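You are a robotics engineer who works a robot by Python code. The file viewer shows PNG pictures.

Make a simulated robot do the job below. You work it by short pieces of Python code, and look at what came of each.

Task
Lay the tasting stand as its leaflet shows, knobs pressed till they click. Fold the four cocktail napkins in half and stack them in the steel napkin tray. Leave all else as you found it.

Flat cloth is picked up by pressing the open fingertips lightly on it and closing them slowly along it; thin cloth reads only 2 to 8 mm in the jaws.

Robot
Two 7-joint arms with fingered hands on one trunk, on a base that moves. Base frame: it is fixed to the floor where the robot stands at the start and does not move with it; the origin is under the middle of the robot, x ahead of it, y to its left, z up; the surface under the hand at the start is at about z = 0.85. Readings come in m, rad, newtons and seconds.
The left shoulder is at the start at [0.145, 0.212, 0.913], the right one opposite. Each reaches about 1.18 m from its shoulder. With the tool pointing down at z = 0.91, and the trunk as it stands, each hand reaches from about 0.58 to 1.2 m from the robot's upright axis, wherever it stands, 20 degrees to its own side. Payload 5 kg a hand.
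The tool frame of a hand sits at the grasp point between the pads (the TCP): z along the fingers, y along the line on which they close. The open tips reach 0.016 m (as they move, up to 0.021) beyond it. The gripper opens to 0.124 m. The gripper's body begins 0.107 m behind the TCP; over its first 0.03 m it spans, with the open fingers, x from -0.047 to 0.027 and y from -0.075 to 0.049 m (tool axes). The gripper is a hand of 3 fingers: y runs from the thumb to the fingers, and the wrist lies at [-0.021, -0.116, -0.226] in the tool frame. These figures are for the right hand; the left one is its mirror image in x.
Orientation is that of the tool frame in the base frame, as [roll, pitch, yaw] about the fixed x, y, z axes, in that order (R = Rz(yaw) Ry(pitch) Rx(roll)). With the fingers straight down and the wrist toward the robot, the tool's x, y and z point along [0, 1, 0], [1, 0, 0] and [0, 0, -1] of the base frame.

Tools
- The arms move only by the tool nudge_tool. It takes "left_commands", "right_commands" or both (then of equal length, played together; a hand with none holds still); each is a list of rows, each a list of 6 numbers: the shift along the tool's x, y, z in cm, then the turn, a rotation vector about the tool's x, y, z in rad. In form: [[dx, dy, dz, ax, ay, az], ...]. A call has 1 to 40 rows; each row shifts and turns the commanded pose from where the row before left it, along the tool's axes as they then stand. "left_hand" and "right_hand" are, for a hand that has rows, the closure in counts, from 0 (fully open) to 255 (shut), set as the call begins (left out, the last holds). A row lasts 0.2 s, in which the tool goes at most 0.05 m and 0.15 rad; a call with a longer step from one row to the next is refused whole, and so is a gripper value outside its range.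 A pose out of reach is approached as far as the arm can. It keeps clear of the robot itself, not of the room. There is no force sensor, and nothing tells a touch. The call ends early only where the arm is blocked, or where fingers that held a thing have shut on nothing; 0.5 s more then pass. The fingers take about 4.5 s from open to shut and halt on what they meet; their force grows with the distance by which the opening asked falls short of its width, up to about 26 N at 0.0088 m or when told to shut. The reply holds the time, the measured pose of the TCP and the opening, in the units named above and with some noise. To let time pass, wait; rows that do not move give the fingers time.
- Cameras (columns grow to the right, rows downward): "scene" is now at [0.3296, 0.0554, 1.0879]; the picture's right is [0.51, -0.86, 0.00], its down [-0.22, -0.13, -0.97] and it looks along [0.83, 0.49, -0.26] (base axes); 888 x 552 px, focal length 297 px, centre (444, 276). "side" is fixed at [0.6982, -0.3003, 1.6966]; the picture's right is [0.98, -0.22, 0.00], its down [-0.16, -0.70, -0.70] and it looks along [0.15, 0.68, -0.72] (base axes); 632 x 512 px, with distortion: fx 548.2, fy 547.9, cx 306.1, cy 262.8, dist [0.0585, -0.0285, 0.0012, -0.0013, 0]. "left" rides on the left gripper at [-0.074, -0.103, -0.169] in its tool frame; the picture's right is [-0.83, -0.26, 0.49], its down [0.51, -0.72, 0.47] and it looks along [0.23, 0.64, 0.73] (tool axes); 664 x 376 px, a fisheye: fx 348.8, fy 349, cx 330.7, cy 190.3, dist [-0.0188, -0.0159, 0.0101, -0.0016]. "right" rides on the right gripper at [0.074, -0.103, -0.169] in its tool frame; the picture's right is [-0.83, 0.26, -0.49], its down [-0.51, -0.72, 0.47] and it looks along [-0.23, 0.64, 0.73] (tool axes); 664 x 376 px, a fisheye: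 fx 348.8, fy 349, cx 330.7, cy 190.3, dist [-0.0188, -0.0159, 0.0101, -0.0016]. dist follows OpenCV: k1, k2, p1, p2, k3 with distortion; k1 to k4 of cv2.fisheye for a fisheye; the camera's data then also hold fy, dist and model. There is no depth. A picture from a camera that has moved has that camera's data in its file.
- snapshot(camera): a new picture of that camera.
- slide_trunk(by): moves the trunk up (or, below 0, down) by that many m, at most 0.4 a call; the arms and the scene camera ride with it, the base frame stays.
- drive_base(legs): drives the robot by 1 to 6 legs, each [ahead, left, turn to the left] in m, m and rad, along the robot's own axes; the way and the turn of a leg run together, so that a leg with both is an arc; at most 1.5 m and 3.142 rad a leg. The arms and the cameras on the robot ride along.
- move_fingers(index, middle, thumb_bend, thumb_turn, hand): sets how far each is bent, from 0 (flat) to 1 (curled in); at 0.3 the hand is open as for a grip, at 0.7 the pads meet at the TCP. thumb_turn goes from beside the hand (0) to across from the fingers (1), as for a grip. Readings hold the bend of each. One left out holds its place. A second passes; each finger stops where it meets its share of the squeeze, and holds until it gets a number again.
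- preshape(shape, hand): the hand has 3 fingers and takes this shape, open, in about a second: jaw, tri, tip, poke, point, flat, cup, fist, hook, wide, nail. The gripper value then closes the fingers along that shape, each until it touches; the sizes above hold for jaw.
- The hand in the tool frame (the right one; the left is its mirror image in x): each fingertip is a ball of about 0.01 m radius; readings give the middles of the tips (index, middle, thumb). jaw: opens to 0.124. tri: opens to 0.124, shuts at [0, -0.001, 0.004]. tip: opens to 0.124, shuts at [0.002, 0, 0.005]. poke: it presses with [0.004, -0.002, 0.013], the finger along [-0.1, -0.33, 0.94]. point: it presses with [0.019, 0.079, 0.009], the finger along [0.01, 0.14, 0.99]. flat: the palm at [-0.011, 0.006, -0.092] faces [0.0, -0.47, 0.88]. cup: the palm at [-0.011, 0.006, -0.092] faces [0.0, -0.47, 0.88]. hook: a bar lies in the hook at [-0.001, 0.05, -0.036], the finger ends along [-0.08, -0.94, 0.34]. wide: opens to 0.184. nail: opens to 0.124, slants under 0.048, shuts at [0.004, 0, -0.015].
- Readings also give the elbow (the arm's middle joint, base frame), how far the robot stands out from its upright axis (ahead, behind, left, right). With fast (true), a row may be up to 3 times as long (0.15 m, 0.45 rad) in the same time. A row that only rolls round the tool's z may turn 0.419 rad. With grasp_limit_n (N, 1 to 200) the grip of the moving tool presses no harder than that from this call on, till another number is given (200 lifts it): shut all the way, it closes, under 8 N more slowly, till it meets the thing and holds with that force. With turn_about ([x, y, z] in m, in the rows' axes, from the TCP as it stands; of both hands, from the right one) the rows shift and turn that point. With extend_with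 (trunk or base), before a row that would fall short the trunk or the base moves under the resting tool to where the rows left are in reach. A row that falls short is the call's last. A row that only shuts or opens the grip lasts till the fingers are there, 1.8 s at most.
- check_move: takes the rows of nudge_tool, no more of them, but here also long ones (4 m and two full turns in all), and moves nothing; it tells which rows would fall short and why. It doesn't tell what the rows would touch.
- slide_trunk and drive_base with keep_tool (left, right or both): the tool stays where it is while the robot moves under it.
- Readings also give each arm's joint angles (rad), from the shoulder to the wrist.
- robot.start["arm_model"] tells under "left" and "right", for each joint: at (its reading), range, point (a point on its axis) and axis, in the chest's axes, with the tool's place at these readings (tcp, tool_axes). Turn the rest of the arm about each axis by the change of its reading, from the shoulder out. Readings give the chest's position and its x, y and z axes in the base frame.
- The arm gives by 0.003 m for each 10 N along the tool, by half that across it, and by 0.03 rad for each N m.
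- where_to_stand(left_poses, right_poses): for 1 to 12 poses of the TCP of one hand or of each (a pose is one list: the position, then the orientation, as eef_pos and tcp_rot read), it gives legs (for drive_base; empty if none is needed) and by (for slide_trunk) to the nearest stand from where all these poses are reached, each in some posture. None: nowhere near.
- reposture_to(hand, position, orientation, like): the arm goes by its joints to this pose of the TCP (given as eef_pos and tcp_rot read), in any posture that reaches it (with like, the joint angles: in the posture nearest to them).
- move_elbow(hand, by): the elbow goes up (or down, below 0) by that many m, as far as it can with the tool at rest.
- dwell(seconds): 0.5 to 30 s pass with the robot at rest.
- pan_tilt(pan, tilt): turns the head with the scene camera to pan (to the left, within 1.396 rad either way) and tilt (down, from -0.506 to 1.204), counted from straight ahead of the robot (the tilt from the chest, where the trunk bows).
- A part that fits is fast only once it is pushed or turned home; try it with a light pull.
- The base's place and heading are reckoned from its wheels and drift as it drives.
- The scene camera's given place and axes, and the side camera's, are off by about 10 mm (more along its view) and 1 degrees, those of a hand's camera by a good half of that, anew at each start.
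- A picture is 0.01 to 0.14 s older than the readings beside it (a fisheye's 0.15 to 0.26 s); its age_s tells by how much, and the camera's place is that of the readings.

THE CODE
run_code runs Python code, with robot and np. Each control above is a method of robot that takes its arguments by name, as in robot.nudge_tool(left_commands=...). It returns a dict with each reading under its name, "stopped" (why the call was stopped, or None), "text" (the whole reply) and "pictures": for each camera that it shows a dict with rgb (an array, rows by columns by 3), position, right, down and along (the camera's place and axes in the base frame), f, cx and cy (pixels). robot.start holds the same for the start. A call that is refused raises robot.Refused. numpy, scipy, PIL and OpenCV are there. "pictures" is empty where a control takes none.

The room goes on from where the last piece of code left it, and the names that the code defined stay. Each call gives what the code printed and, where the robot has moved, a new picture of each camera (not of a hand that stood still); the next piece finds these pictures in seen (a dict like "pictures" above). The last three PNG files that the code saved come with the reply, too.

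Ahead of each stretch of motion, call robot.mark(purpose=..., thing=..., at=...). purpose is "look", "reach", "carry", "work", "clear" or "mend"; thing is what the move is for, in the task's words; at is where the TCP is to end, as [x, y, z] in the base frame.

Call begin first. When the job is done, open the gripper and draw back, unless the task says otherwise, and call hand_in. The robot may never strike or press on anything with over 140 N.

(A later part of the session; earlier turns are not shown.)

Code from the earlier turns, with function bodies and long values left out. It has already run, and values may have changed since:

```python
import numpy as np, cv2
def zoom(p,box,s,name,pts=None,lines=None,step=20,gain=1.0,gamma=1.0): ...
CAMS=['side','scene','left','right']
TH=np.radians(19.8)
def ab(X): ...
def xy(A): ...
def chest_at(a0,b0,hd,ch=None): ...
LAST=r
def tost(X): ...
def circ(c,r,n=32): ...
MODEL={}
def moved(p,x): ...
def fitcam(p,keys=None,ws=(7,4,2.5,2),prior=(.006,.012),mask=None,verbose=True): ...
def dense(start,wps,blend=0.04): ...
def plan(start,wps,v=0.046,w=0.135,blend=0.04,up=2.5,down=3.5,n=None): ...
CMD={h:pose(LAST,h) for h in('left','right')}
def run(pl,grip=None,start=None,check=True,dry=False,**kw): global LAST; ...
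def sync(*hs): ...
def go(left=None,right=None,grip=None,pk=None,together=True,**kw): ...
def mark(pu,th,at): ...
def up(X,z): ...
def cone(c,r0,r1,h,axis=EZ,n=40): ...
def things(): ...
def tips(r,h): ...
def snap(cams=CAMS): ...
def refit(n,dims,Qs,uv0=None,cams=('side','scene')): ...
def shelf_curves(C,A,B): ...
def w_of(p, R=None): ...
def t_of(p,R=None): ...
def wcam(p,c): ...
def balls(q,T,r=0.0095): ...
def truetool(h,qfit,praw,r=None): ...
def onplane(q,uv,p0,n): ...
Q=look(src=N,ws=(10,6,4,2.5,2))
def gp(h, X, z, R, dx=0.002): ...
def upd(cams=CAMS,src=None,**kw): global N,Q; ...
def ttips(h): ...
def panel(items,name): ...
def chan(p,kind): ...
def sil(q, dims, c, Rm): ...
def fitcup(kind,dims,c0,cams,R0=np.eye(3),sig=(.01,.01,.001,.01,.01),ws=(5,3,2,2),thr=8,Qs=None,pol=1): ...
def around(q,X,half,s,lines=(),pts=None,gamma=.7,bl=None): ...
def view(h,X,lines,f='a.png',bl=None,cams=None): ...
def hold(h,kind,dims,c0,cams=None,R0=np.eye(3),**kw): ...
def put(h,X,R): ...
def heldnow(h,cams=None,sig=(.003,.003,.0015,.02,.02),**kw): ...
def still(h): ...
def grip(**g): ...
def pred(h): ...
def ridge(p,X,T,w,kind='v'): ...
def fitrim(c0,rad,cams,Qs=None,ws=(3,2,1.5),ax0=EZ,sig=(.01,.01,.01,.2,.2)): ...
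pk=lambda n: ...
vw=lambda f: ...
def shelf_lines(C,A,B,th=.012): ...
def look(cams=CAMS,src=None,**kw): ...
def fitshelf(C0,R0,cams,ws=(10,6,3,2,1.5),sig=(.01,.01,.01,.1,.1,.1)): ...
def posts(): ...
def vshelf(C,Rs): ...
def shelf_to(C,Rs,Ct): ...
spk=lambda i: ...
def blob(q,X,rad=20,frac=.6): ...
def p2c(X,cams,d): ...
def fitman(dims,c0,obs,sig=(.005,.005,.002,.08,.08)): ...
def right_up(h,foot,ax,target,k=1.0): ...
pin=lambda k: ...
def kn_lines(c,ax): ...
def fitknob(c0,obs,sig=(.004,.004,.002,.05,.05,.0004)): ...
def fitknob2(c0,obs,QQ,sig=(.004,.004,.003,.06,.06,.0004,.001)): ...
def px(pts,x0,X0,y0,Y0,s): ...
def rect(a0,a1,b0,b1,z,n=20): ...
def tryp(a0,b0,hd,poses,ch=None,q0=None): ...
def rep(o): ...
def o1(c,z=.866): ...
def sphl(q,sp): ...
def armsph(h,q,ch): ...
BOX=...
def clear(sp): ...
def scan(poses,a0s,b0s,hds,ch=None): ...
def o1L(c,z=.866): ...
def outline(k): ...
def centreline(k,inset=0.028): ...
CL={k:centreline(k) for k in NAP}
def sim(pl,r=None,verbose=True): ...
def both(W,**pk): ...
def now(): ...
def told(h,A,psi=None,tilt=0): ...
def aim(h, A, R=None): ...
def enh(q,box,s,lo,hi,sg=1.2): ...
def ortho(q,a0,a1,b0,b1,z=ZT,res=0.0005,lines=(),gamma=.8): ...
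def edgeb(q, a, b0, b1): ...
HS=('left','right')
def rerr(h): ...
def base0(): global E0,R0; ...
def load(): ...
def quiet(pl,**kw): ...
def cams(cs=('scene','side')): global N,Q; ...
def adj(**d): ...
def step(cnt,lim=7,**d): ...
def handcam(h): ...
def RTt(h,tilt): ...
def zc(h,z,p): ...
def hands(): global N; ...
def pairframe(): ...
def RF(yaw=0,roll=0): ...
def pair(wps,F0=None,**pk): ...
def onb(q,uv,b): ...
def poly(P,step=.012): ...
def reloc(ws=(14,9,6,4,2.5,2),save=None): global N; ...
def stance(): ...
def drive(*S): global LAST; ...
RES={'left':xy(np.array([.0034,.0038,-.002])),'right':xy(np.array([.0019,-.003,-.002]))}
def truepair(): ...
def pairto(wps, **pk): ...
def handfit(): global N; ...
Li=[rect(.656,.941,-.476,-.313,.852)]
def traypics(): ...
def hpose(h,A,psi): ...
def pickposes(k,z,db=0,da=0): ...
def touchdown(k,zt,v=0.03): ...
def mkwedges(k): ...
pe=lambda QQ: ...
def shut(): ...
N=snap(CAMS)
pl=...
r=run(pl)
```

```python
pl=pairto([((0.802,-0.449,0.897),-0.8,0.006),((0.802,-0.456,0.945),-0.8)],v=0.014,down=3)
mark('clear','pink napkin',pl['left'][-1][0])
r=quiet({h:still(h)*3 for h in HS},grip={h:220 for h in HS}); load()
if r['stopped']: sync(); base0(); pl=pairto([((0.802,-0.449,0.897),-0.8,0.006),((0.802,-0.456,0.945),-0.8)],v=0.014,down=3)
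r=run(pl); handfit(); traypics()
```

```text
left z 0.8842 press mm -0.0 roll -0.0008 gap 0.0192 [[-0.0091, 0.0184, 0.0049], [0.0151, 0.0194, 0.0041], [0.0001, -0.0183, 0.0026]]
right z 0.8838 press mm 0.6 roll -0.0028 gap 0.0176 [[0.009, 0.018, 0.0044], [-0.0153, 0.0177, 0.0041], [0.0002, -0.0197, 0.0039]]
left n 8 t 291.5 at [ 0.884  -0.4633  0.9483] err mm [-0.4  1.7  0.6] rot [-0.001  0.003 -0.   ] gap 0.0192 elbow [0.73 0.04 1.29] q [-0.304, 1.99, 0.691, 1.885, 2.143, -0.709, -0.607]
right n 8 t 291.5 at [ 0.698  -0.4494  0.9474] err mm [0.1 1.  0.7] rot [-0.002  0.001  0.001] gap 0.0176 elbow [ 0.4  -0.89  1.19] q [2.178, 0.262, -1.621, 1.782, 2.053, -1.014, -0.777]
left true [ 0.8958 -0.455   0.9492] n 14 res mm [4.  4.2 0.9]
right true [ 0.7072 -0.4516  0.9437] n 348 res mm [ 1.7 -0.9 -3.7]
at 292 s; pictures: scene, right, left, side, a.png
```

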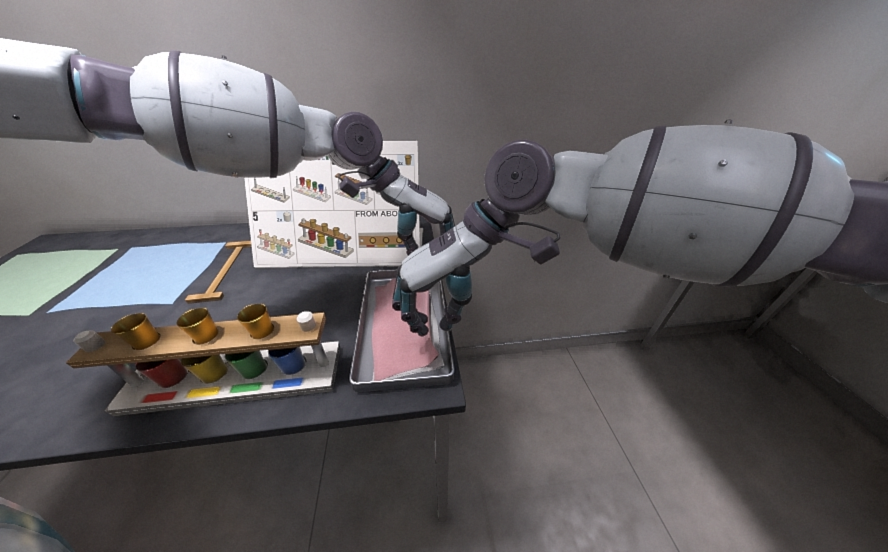

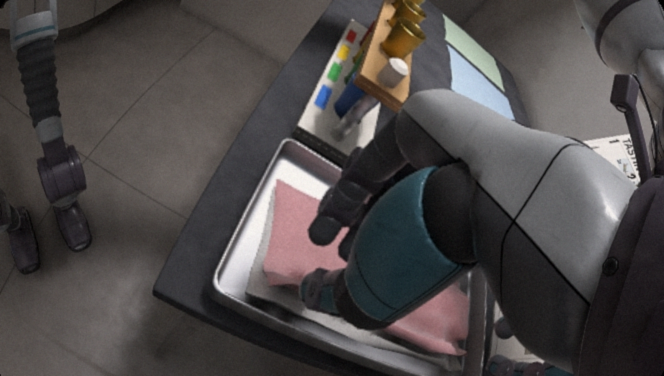

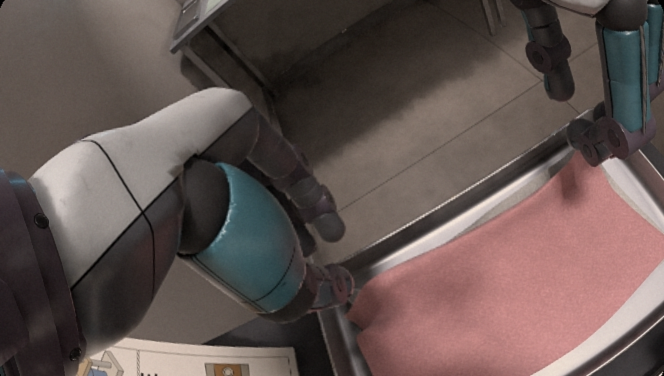

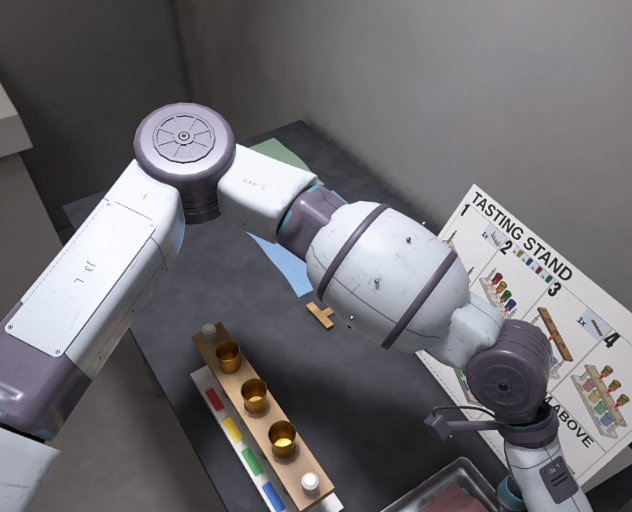

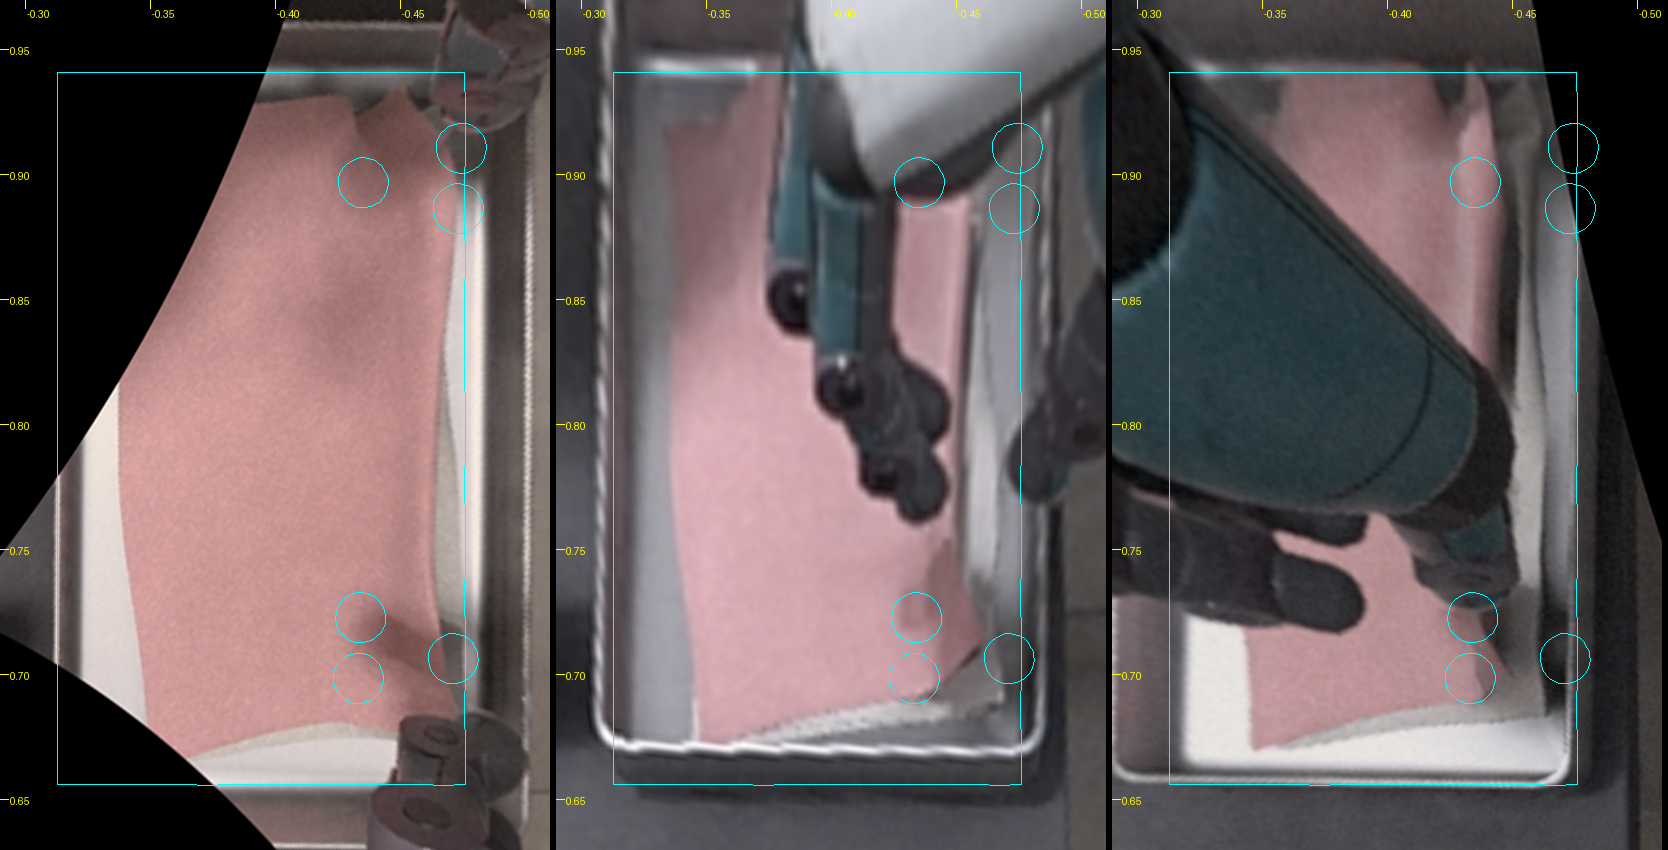

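```python
qLn,qRn=np.array(LAST['left_joint angles']),np.array(LAST['right_joint angles'])
def scan2(poses,a0s,b0s,hds):
    res=[]
    for a0 in a0s:
        for b0 in b0s:
            for hd in hds:
                o=tryp(a0,b0,hd,poses,None,{'left':qLn,'right':qRn}); c=chest_at(a0,b0,np.radians(hd)+TH,None)
                cl=min(clear(armsph(h,v[0],c)[0]) for h,v in o.items())
                sc=min(min(v[3]-v[1]*20 for v in o.values()),cl[0]*6); res.append((sc,a0,b0,hd,o,cl))
    res.sort(key=lambda x:-x[0]); return res
import time; t0=time.time()
S=scan2(o1L((1.051,.228)),(.2,.26),(0.05,.13,.21,.29),(-15,-25,-34.5))
for s in S[:12]: print(round(s[0],2),s[1:4],np.round(s[5][0],3),s[5][1],rep(s[4]))
print(time.time()-t0, BOX, {k:LAST[k] for k in LAST if 'stand' in k or 'out' in k or 'ahead' in k})
```

```text
0.35 (0.26, 0.05, -15) 0.058 wall4 l e0 m0.36(j1) el[0.78 0.52 1.22] q[-0.8  2.2  1.   1.3  2.5 -1.  -1.4] | r e0 m0.41(j2) el[ 0.76 -0.27  1.16] q[ 2.1  0.  -1.7  1.4  1.9 -0.8 -0.6]
0.35 (0.26, 0.21, -25) 0.058 wall4 l e0 m0.43(j2) el[0.84 0.6  1.23] q[-0.7  2.1  0.9  1.4  2.4 -0.9 -1.1] | r e0 m0.47(j2) el[ 0.68 -0.22  1.14] q[ 2.1  0.1 -1.7  1.4  2.  -1.  -0.8]
0.35 (0.26, 0.29, -34.5) 0.058 wall4 l e0 m0.47(j5) el[0.87 0.64 1.24] q[-0.6  2.   0.8  1.5  2.4 -0.8 -1. ] | r e0 m0.38(j2) el[ 0.63 -0.16  1.13] q[ 2.1 -0.  -1.6  1.3  2.  -1.1 -1. ]
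0.33 (0.26, 0.13, -25) 0.058 wall4 l e0 m0.44(j5) el[0.81 0.57 1.22] q[-0.7  2.   0.9  1.4  2.4 -0.9 -1.2] | r e0 m0.33(j2) el[ 0.71 -0.24  1.15] q[ 2.1 -0.1 -1.7  1.4  2.  -0.9 -0.7]
0.33 (0.2, 0.21, -25) 0.058 wall4 l e0 m0.33(j1) el[0.8  0.56 1.21] q[-0.8  2.2  1.   1.2  2.5 -1.  -1.2] | r e0 m0.37(j2) el[ 0.64 -0.17  1.13] q[ 2.1 -0.  -1.6  1.2  2.  -1.  -0.9]
0.31 (0.26, 0.29, -25) 0.058 wall4 l e0 m0.31(j2) el[0.86 0.63 1.23] q[-0.7  2.3  1.   1.4  2.4 -0.8 -1.1] | r e0 m0.59(j2) el[ 0.65 -0.19  1.14] q[ 2.1  0.2 -1.7  1.5  2.  -1.  -0.9]
0.29 (0.26, 0.13, -15) 0.058 wall4 l e0 m0.29(j2) el[0.8  0.56 1.22] q[-0.8  2.3  1.   1.3  2.5 -1.  -1.3] | r e0 m0.56(j2) el[ 0.74 -0.26  1.16] q[ 2.1  0.2 -1.7  1.5  1.9 -0.9 -0.6]
0.26 (0.2, 0.29, -34.5) 0.052 brass9 l e0 m0.41(j1) el[0.83 0.6  1.22] q[-0.7  2.1  0.9  1.3  2.4 -0.9 -1.2] | r e0 m0.26(j2) el[ 0.59 -0.11  1.13] q[ 2.  -0.1 -1.6  1.1  2.1 -1.2 -1.1]
0.26 (0.26, 0.21, -34.5) 0.058 wall4 l e0 m0.49(j5) el[0.84 0.61 1.23] q[-0.5  1.9  0.8  1.5  2.4 -0.9 -1.1] | r e0 m0.26(j2) el[ 0.65 -0.19  1.13] q[ 2.1 -0.1 -1.7  1.3  2.  -1.  -0.9]
0.25 (0.2, 0.05, -15) 0.058 wall4 l e0 m0.25(j1) el[0.76 0.47 1.19] q[-0.9  2.3  1.1  1.   2.5 -1.1 -1.4] | r e0 m0.33(j2) el[ 0.7  -0.23  1.14] q[ 2.1 -0.1 -1.7  1.2  2.  -0.9 -0.7]
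0.24 (0.2, 0.13, -25) 0.058 wall4 l e0 m0.35(j1) el[0.78 0.52 1.21] q[-0.8  2.1  1.   1.2  2.5 -1.  -1.3] | r e0 m0.24(j2) el[ 0.66 -0.19  1.13] q[ 2.1 -0.2 -1.7  1.1  2.  -1.  -0.9]
0.23 (0.2, 0.29, -25) 0.058 wall4 l e0 m0.23(j2) el[0.82 0.59 1.21] q[-0.8  2.3  1.1  1.1  2.5 -0.9 -1.2] | r e0 m0.49(j2) el[ 0.62 -0.15  1.13] q[ 2.1  0.1 -1.6  1.2  2.1 -1.1 -1. ]
0.2804539203643799 {'stand': ((0.658, -0.283, 0.85), (0.753, 0.054, 0.962)), 'brass': ((0.68, -0.225, 0.96), (0.732, -0.005, 1.002)), 'knobs': ((0.69, -0.275, 0.96), (0.72, 0.046, 0.985)), 'wall': ((1.285, -3, 0), (2, 3, 3)), 'cab': ((-2, 1.0, 0), (0.62, 2, 0.85))} {"left joints allow a turn about the tool's z of": [2.793, -3.142], "right joints allow a turn about the tool's z of": [3.665, -2.618], 'stands out': [0.75, 0.28, 0.73, 0.37]}
at 292 s; pictures: none, as the robot has not moved
```

```python
o=tryp(.26,.30,-34.7,o1L((1.051,.228)),None,{'left':qLn,'right':qRn}); c=chest_at(.26,.30,np.radians(-34.7)+TH,None)
print(rep(o),[clear(armsph(h,v[0],c)[0]) for h,v in o.items()])
pl=pairto([((0.806,-0.452,1.0),-0.8,0.03),((0.825,-0.435,1.075),-1.3)],v=0.04); sim(pl)
mark('reach','blue napkin',pl['left'][-1][0])
r=run(pl,grip={h:112 for h in HS},grasp_limit_n=7)
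if r is not None and not r['stopped']:
    now(); handfit(); panel([ortho(Q[c],.63,.97,-.51,-.29,z=.856,lines=Li,res=.0004,gamma=.8) for c in('left','scene','right')],'a.png')
    PINKQ=dict(Q)
```

```text
l e0 m0.47(j5) el[0.87 0.64 1.24] q[-0.6  2.   0.8  1.5  2.4 -0.8 -1. ] | r e0 m0.38(j2) el[ 0.63 -0.16  1.13] q[ 2.1 -0.  -1.6  1.3  2.1 -1.1 -1. ] [(np.float64(0.05757290224823835), 'wall4'), (np.float64(0.06035273041283823), 'brass10')]
7 {'room': (np.float64(0.105), 'right', 'knobs16', 0), 'self': (np.float64(0.096), 14, 13, 0), 'lim': (np.float64(0.57), 'left', 2, 0)} {'left': array([0.71, 0.05, 1.32]), 'right': array([ 0.42, -0.86,  1.26])}
left n 7 t 293.3 at [ 0.908  -0.445   1.0774] err mm [ 0.1  0.6 -0.3] rot [-0.003  0.     0.001] gap 0.0674 elbow [0.71 0.06 1.31] q [-0.157, 1.979, 0.773, 1.787, 2.239, -0.96, -0.627]
right n 7 t 293.3 at [ 0.7213 -0.4278  1.0773] err mm [-0.3  1.4  0.6] rot [-0.002  0.     0.001] gap 0.0676 elbow [ 0.42 -0.86  1.26] q [2.313, 0.192, -1.504, 1.676, 2.182, -1.134, -0.726]
left clear (np.float64(0.21193138055278254), 'brass1')
right clear (np.float64(0.17161583521109736), 'knobs16')
left true [ 0.9277 -0.4373  1.0761] n 32 res mm [12.4  2.8 -1.3]
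right true [ 0.7296 -0.4297  1.0755] n 319 res mm [ 1.5 -1.3 -1.8]
at 293 s; pictures: scene, right, left, side, a.png
```

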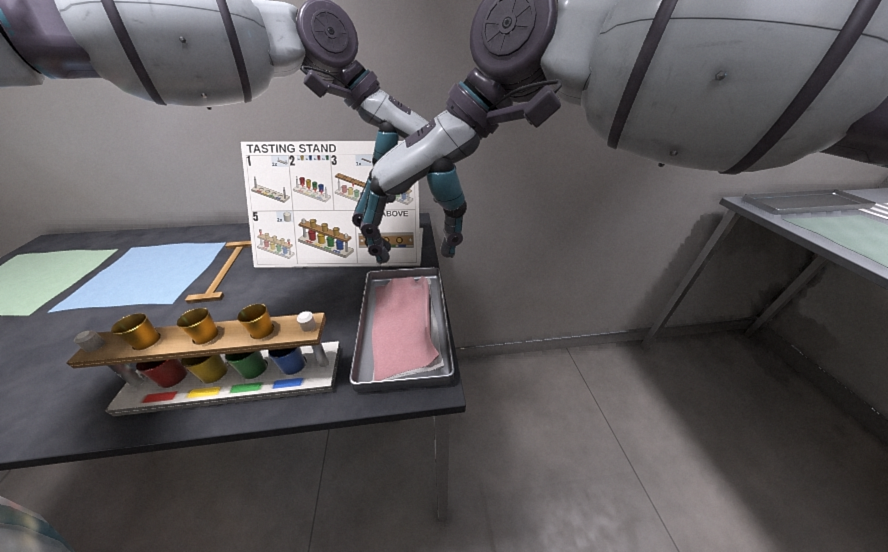

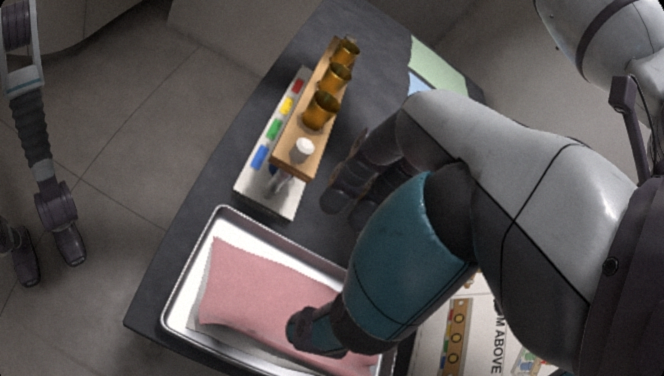

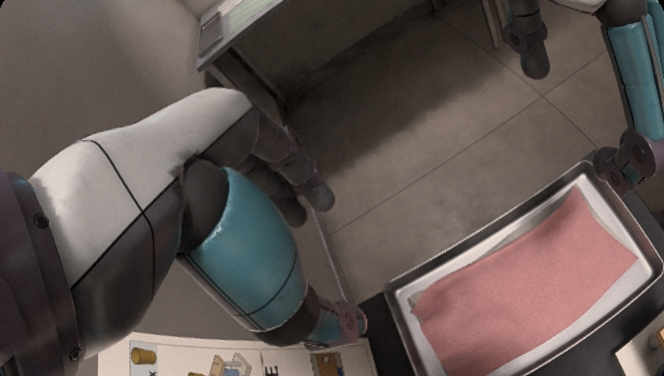

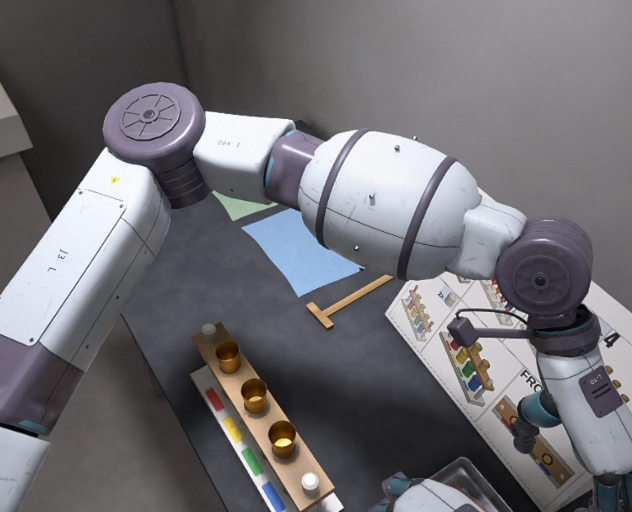

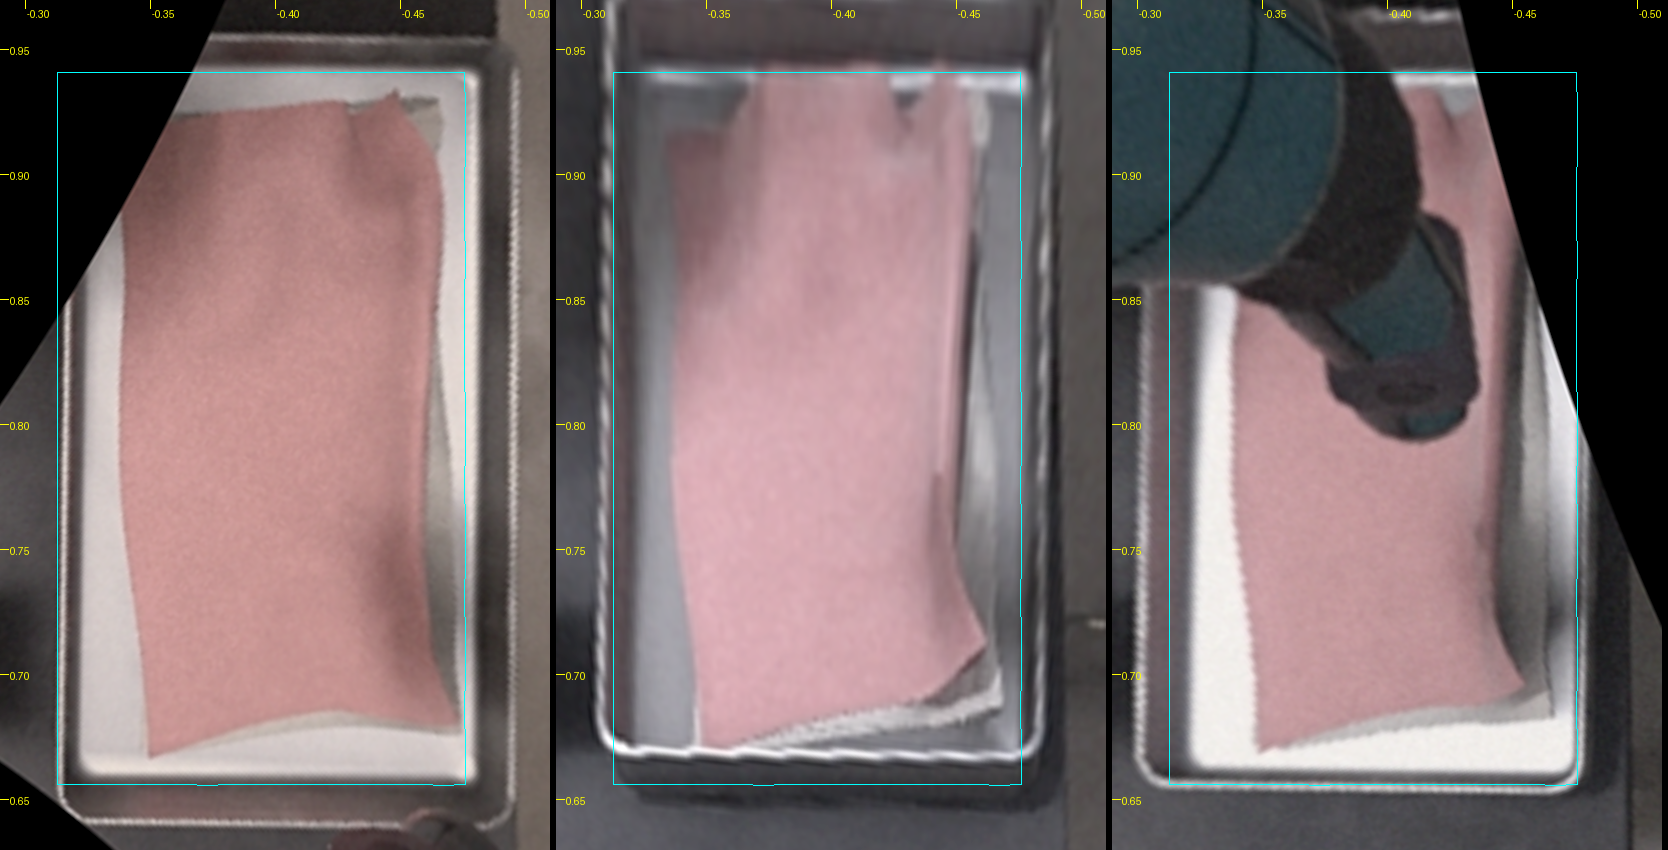

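```python
mark('reach','blue napkin',t_of(xy(np.array([1.04,0.2,1.075]))))
drive((0.255,0.30,stance()[2])); reloc(save='s.png'); print(truepair()); base0(); now()
handfit()
panel([ortho(Q[c],.88,1.22,.06,.40,lines=[MODEL['nblue'][0]],res=.0006,gamma=.8) for c in('left','scene','side')],'a.png')
```

```text
legs [[-0.264  0.586 -0.   ]] t 298.8 stopped None gaps [0.0674, 0.0676]
fit n 452 inl 449 med 0.18 x [ 0.0009  0.0094 -0.0003  0.0006 -0.0002  0.0088]
tilt [ 0.0006 -0.0002] dz -0.0001 DR yaw 0.0384 base [  0.251   0.304 -34.904]
(array([0.931 , 0.2007, 1.0749]), np.float64(-1.4430305264131953))
left clear (np.float64(0.1802715413202099), 'wall4')
right clear (np.float64(0.2039597554943003), 'stand15')
left true [1.0262 0.1973 1.0773] n 198 res mm [ 5.   2.5 -0.2]
right true [0.8376 0.2034 1.0764] n 42 res mm [ 3.  -2.7 -0.4]
at 299 s; pictures: scene, right, left, side, s.png, a.png
```

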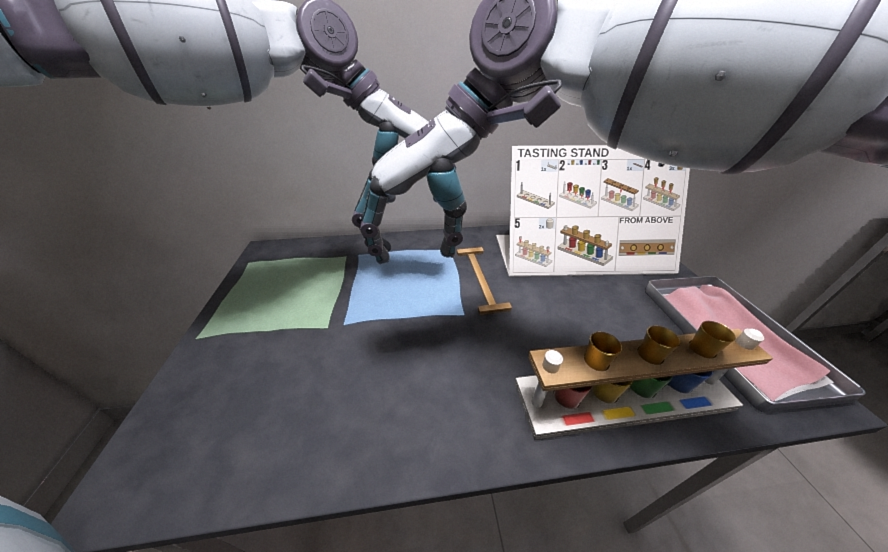

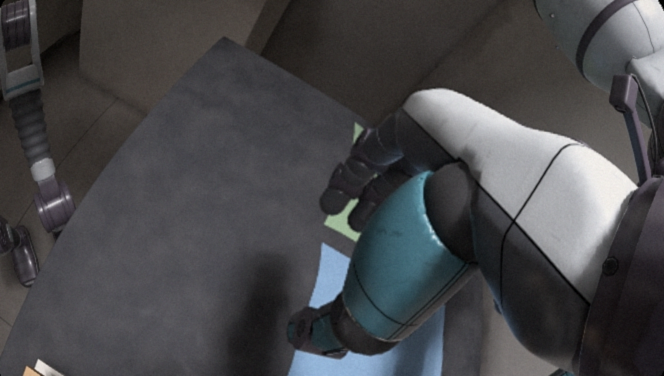

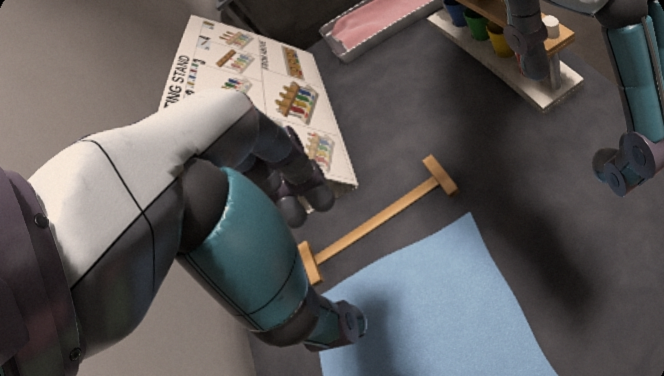

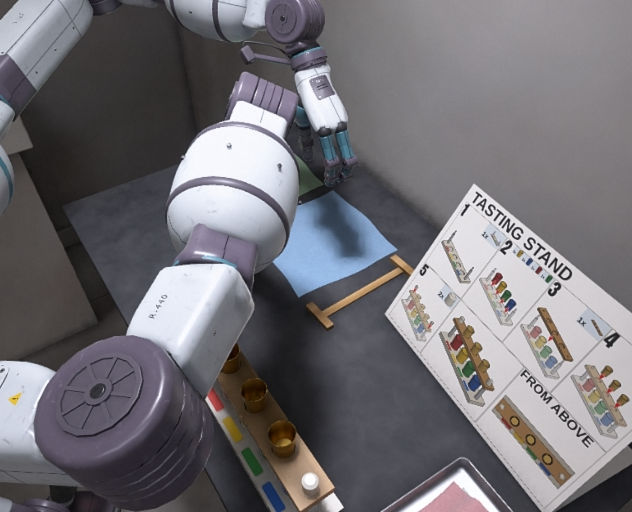

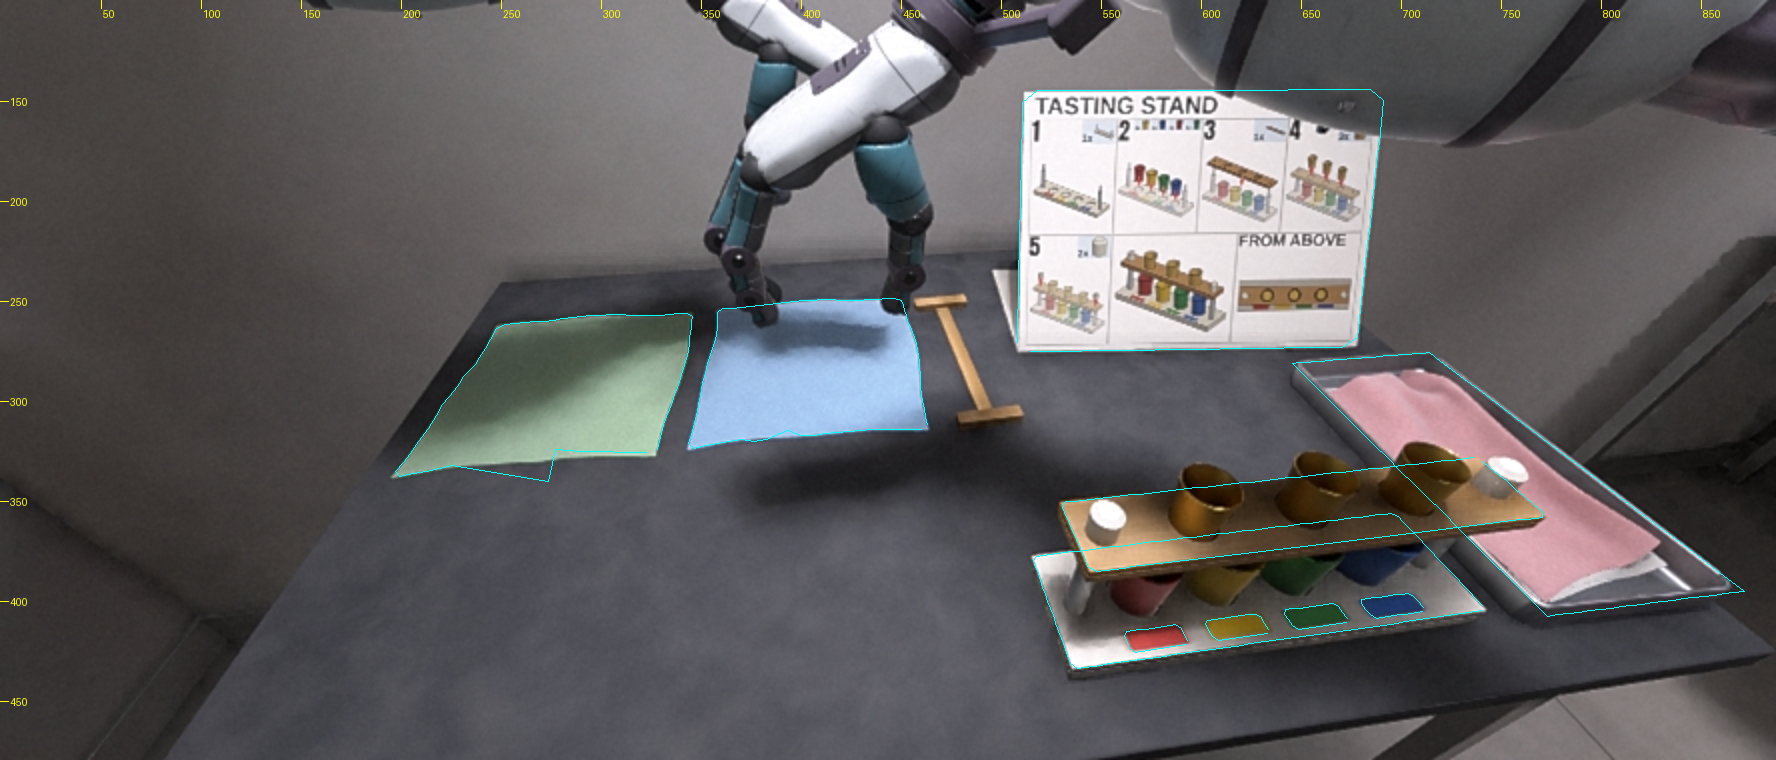

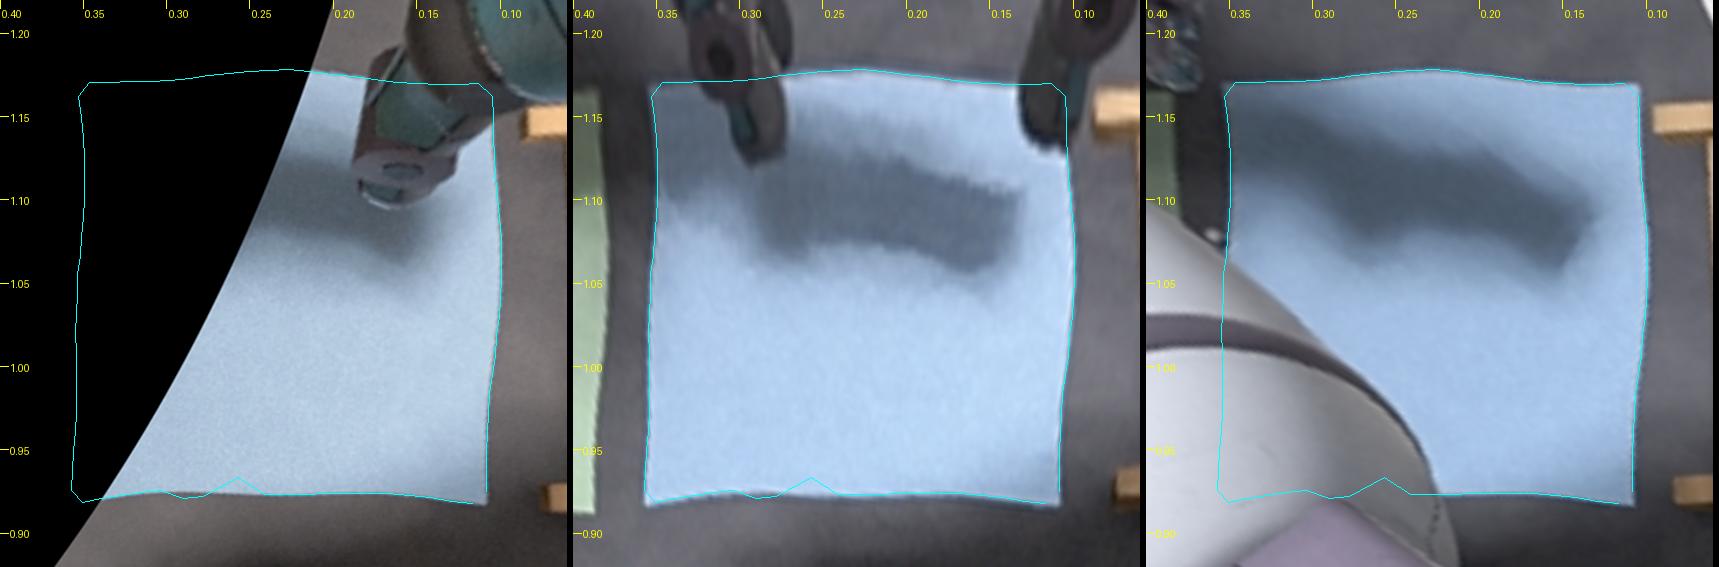

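```python
print({h:ab(RES[h]) for h in HS})
CL['blue']=(np.array([0.9532,0.2312]),np.array([1.1489,0.2268]))
wedges=mkwedges('blue'); pe=lambda QQ:print(wedges(QQ))
pe(Q)
P=pickposes('blue',0.865); mark('reach','blue napkin',P['left'][0])
r=touchdown('blue',{'left':0.8700,'right':0.8685},v=0.036)
handfit(); pe(Q)
```

```text
{'left': array([ 0.0043,  0.0035, -0.0025]), 'right': array([ 0.0019, -0.003 , -0.002 ])}
{'NL': (356, 326), 'NR': (108, 107), 'FL': (353, 352), 'FR': (130, 104)}
12 {'room': (np.float64(0.058), 'right', 'brass9', 11), 'self': (np.float64(0.097), 14, 13, 0), 'lim': (np.float64(0.37), 'right', 2, 11)} {'left': array([0.89, 0.62, 1.24]), 'right': array([ 0.61, -0.15,  1.13])}
left n 12 t 301.4 at [1.1522 0.196  0.8701] err mm [-0.2 -0.9  0.1] rot [-0.     0.     0.003] gap 0.0674 elbow [0.89 0.61 1.24] q [-0.621, 2.053, 0.826, 1.44, 2.428, -0.794, -1.086]
right n 12 t 301.4 at [0.9596 0.2143 0.8686] err mm [-0.  -0.9  0.1] rot [ 0.001  0.002 -0.002] gap 0.0676 elbow [ 0.61 -0.15  1.13] q [2.054, -0.037, -1.642, 1.286, 2.063, -1.072, -0.993]
left z 0.8701 press mm 0.1 roll -0.0004 gap 0.0674 [[-0.0087, 0.0434, 0.0052], [0.0155, 0.0443, 0.0044], [-0.0006, -0.0453, 0.0026]]
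right z 0.8686 press mm 0.1 roll 0.0008 gap 0.0676 [[0.0087, 0.0439, 0.0047], [-0.0145, 0.0434, 0.0045], [-0.0004, -0.0461, 0.0037]]
left clear (np.float64(0.059053006216620844), 'wall4')
right clear (np.float64(0.057893531894752714), 'brass9')
left true [1.1508 0.2261 0.8729] n 33 res mm [6.3 3.7 2.8]
right true [0.9513 0.2186 0.8791] n 48 res mm [  0.  -14.7  10.5]
{'NL': (356, 356), 'NR': (108, 118), 'FL': (353, 347), 'FR': (104, 104)}
at 301 s; pictures: scene, right, left, side
```

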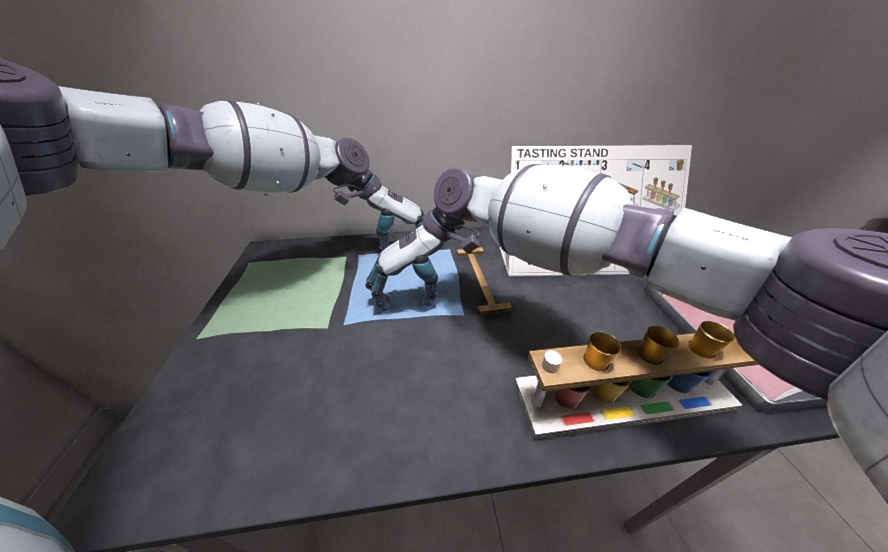

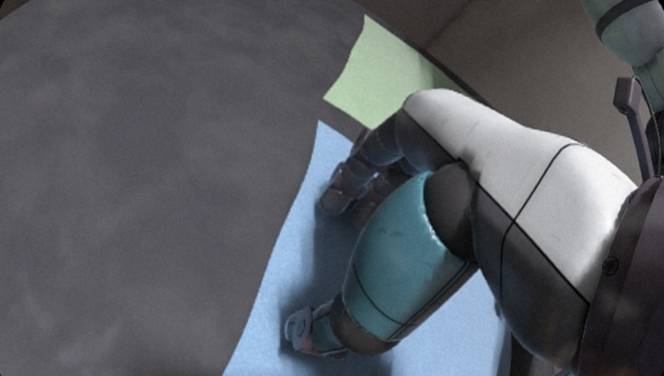

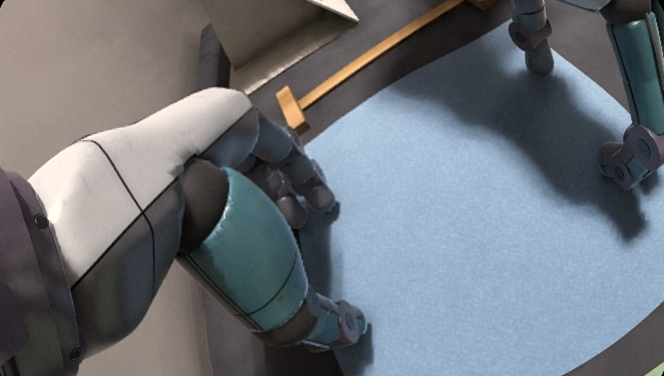

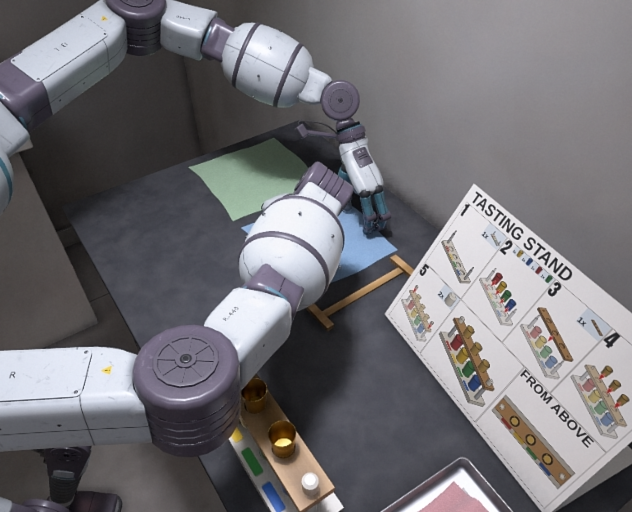

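```python
MB=MODEL.pop('nblue')
N0=dict(N)
quiet(adj(left=(-1.3,0),right=(-1.3,0))); load()
N=snap(CAMS)
def tipz(N):
    return [zoom(N['left'],(270,170,400,376),3,'/tmp/t.bmp',gamma=.6),zoom(N['left'],(500,20,664,250),2.7,'/tmp/t.bmp',gamma=.6),zoom(N['right'],(260,160,400,376),2.9,'/tmp/t.bmp',gamma=.6)]
panel(tipz(N0),'a.png'); panel(tipz(N),'b.png')
```

```text
left z 0.8690 press mm 0.3 roll -0.0004 gap 0.0674 [[-0.0087, 0.0434, 0.0052], [0.0155, 0.0443, 0.0044], [-0.0006, -0.0453, 0.0026]]
right z 0.8676 press mm 0.4 roll 0.0008 gap 0.0676 [[0.0087, 0.0439, 0.0047], [-0.0145, 0.0434, 0.0045], [-0.0004, -0.0461, 0.0037]]
at 302 s; pictures: scene, side, a.png, b.png
```

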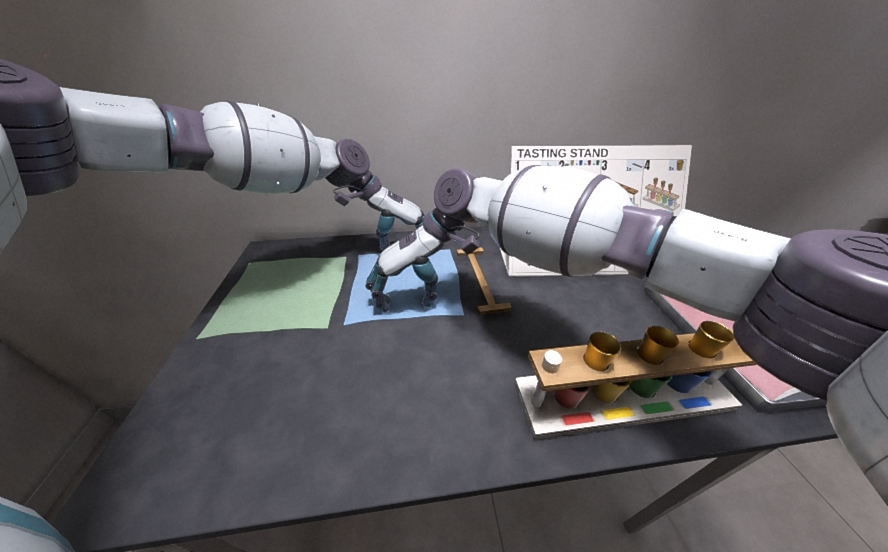

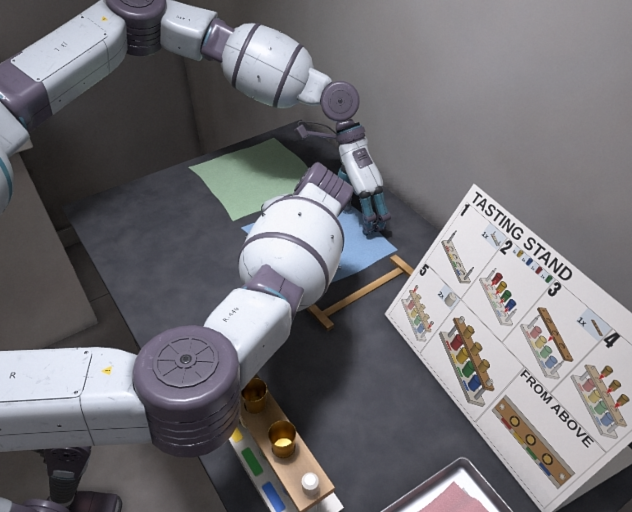

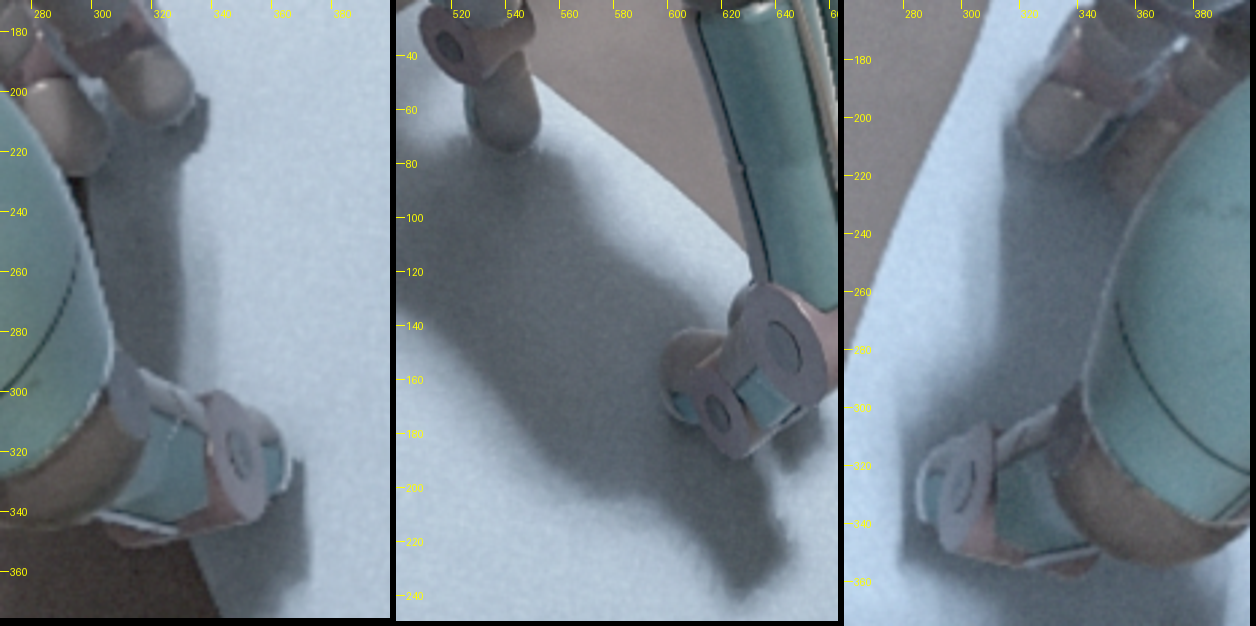

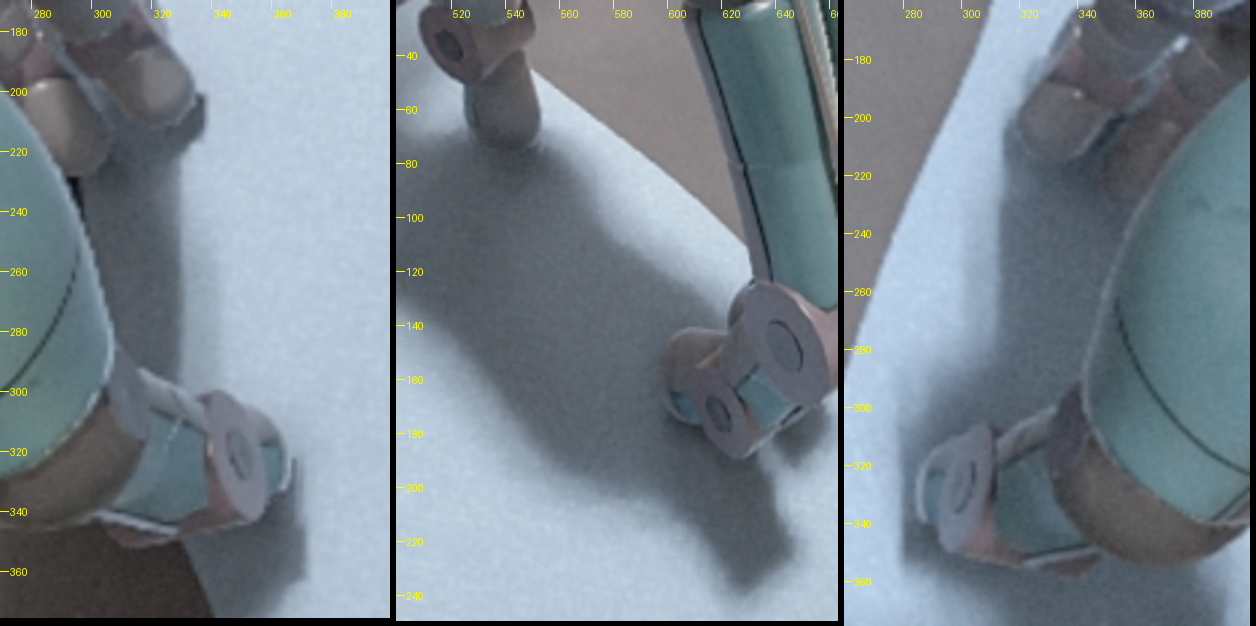

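```python
mark('work','blue napkin',CMD['left'][0])
step(138,left=(-0.6,0),right=(-0.6,0))
N=snap(CAMS); panel(tipz(N),'b.png')
```

```text
left z 0.8684 press mm 0.3 roll -0.0005 gap 0.0676 [[-0.0087, 0.0434, 0.0052], [0.0155, 0.0443, 0.0044], [-0.0006, -0.0453, 0.0026]]
right z 0.8672 press mm 0.6 roll -0.0022 gap 0.0678 [[0.0087, 0.0439, 0.0047], [-0.0145, 0.0434, 0.0045], [-0.0004, -0.0461, 0.0037]]
t 303.7
left z 0.8688 press mm 0.7 roll -0.0005 gap 0.0478 [[-0.0082, 0.0325, 0.0049], [0.0148, 0.0355, 0.0049], [-0.0007, -0.0336, 0.0047]]
right z 0.8670 press mm 0.4 roll -0.0022 gap 0.0562 [[0.0097, 0.038, 0.0052], [-0.014, 0.038, 0.0052], [-0.0002, -0.0376, 0.0026]]
{'NL': (356, 357), 'NR': (116, 117), 'FL': (349, 348), 'FR': (105, 104)}
at 304 s; pictures: scene, right, left, side, b.png
```

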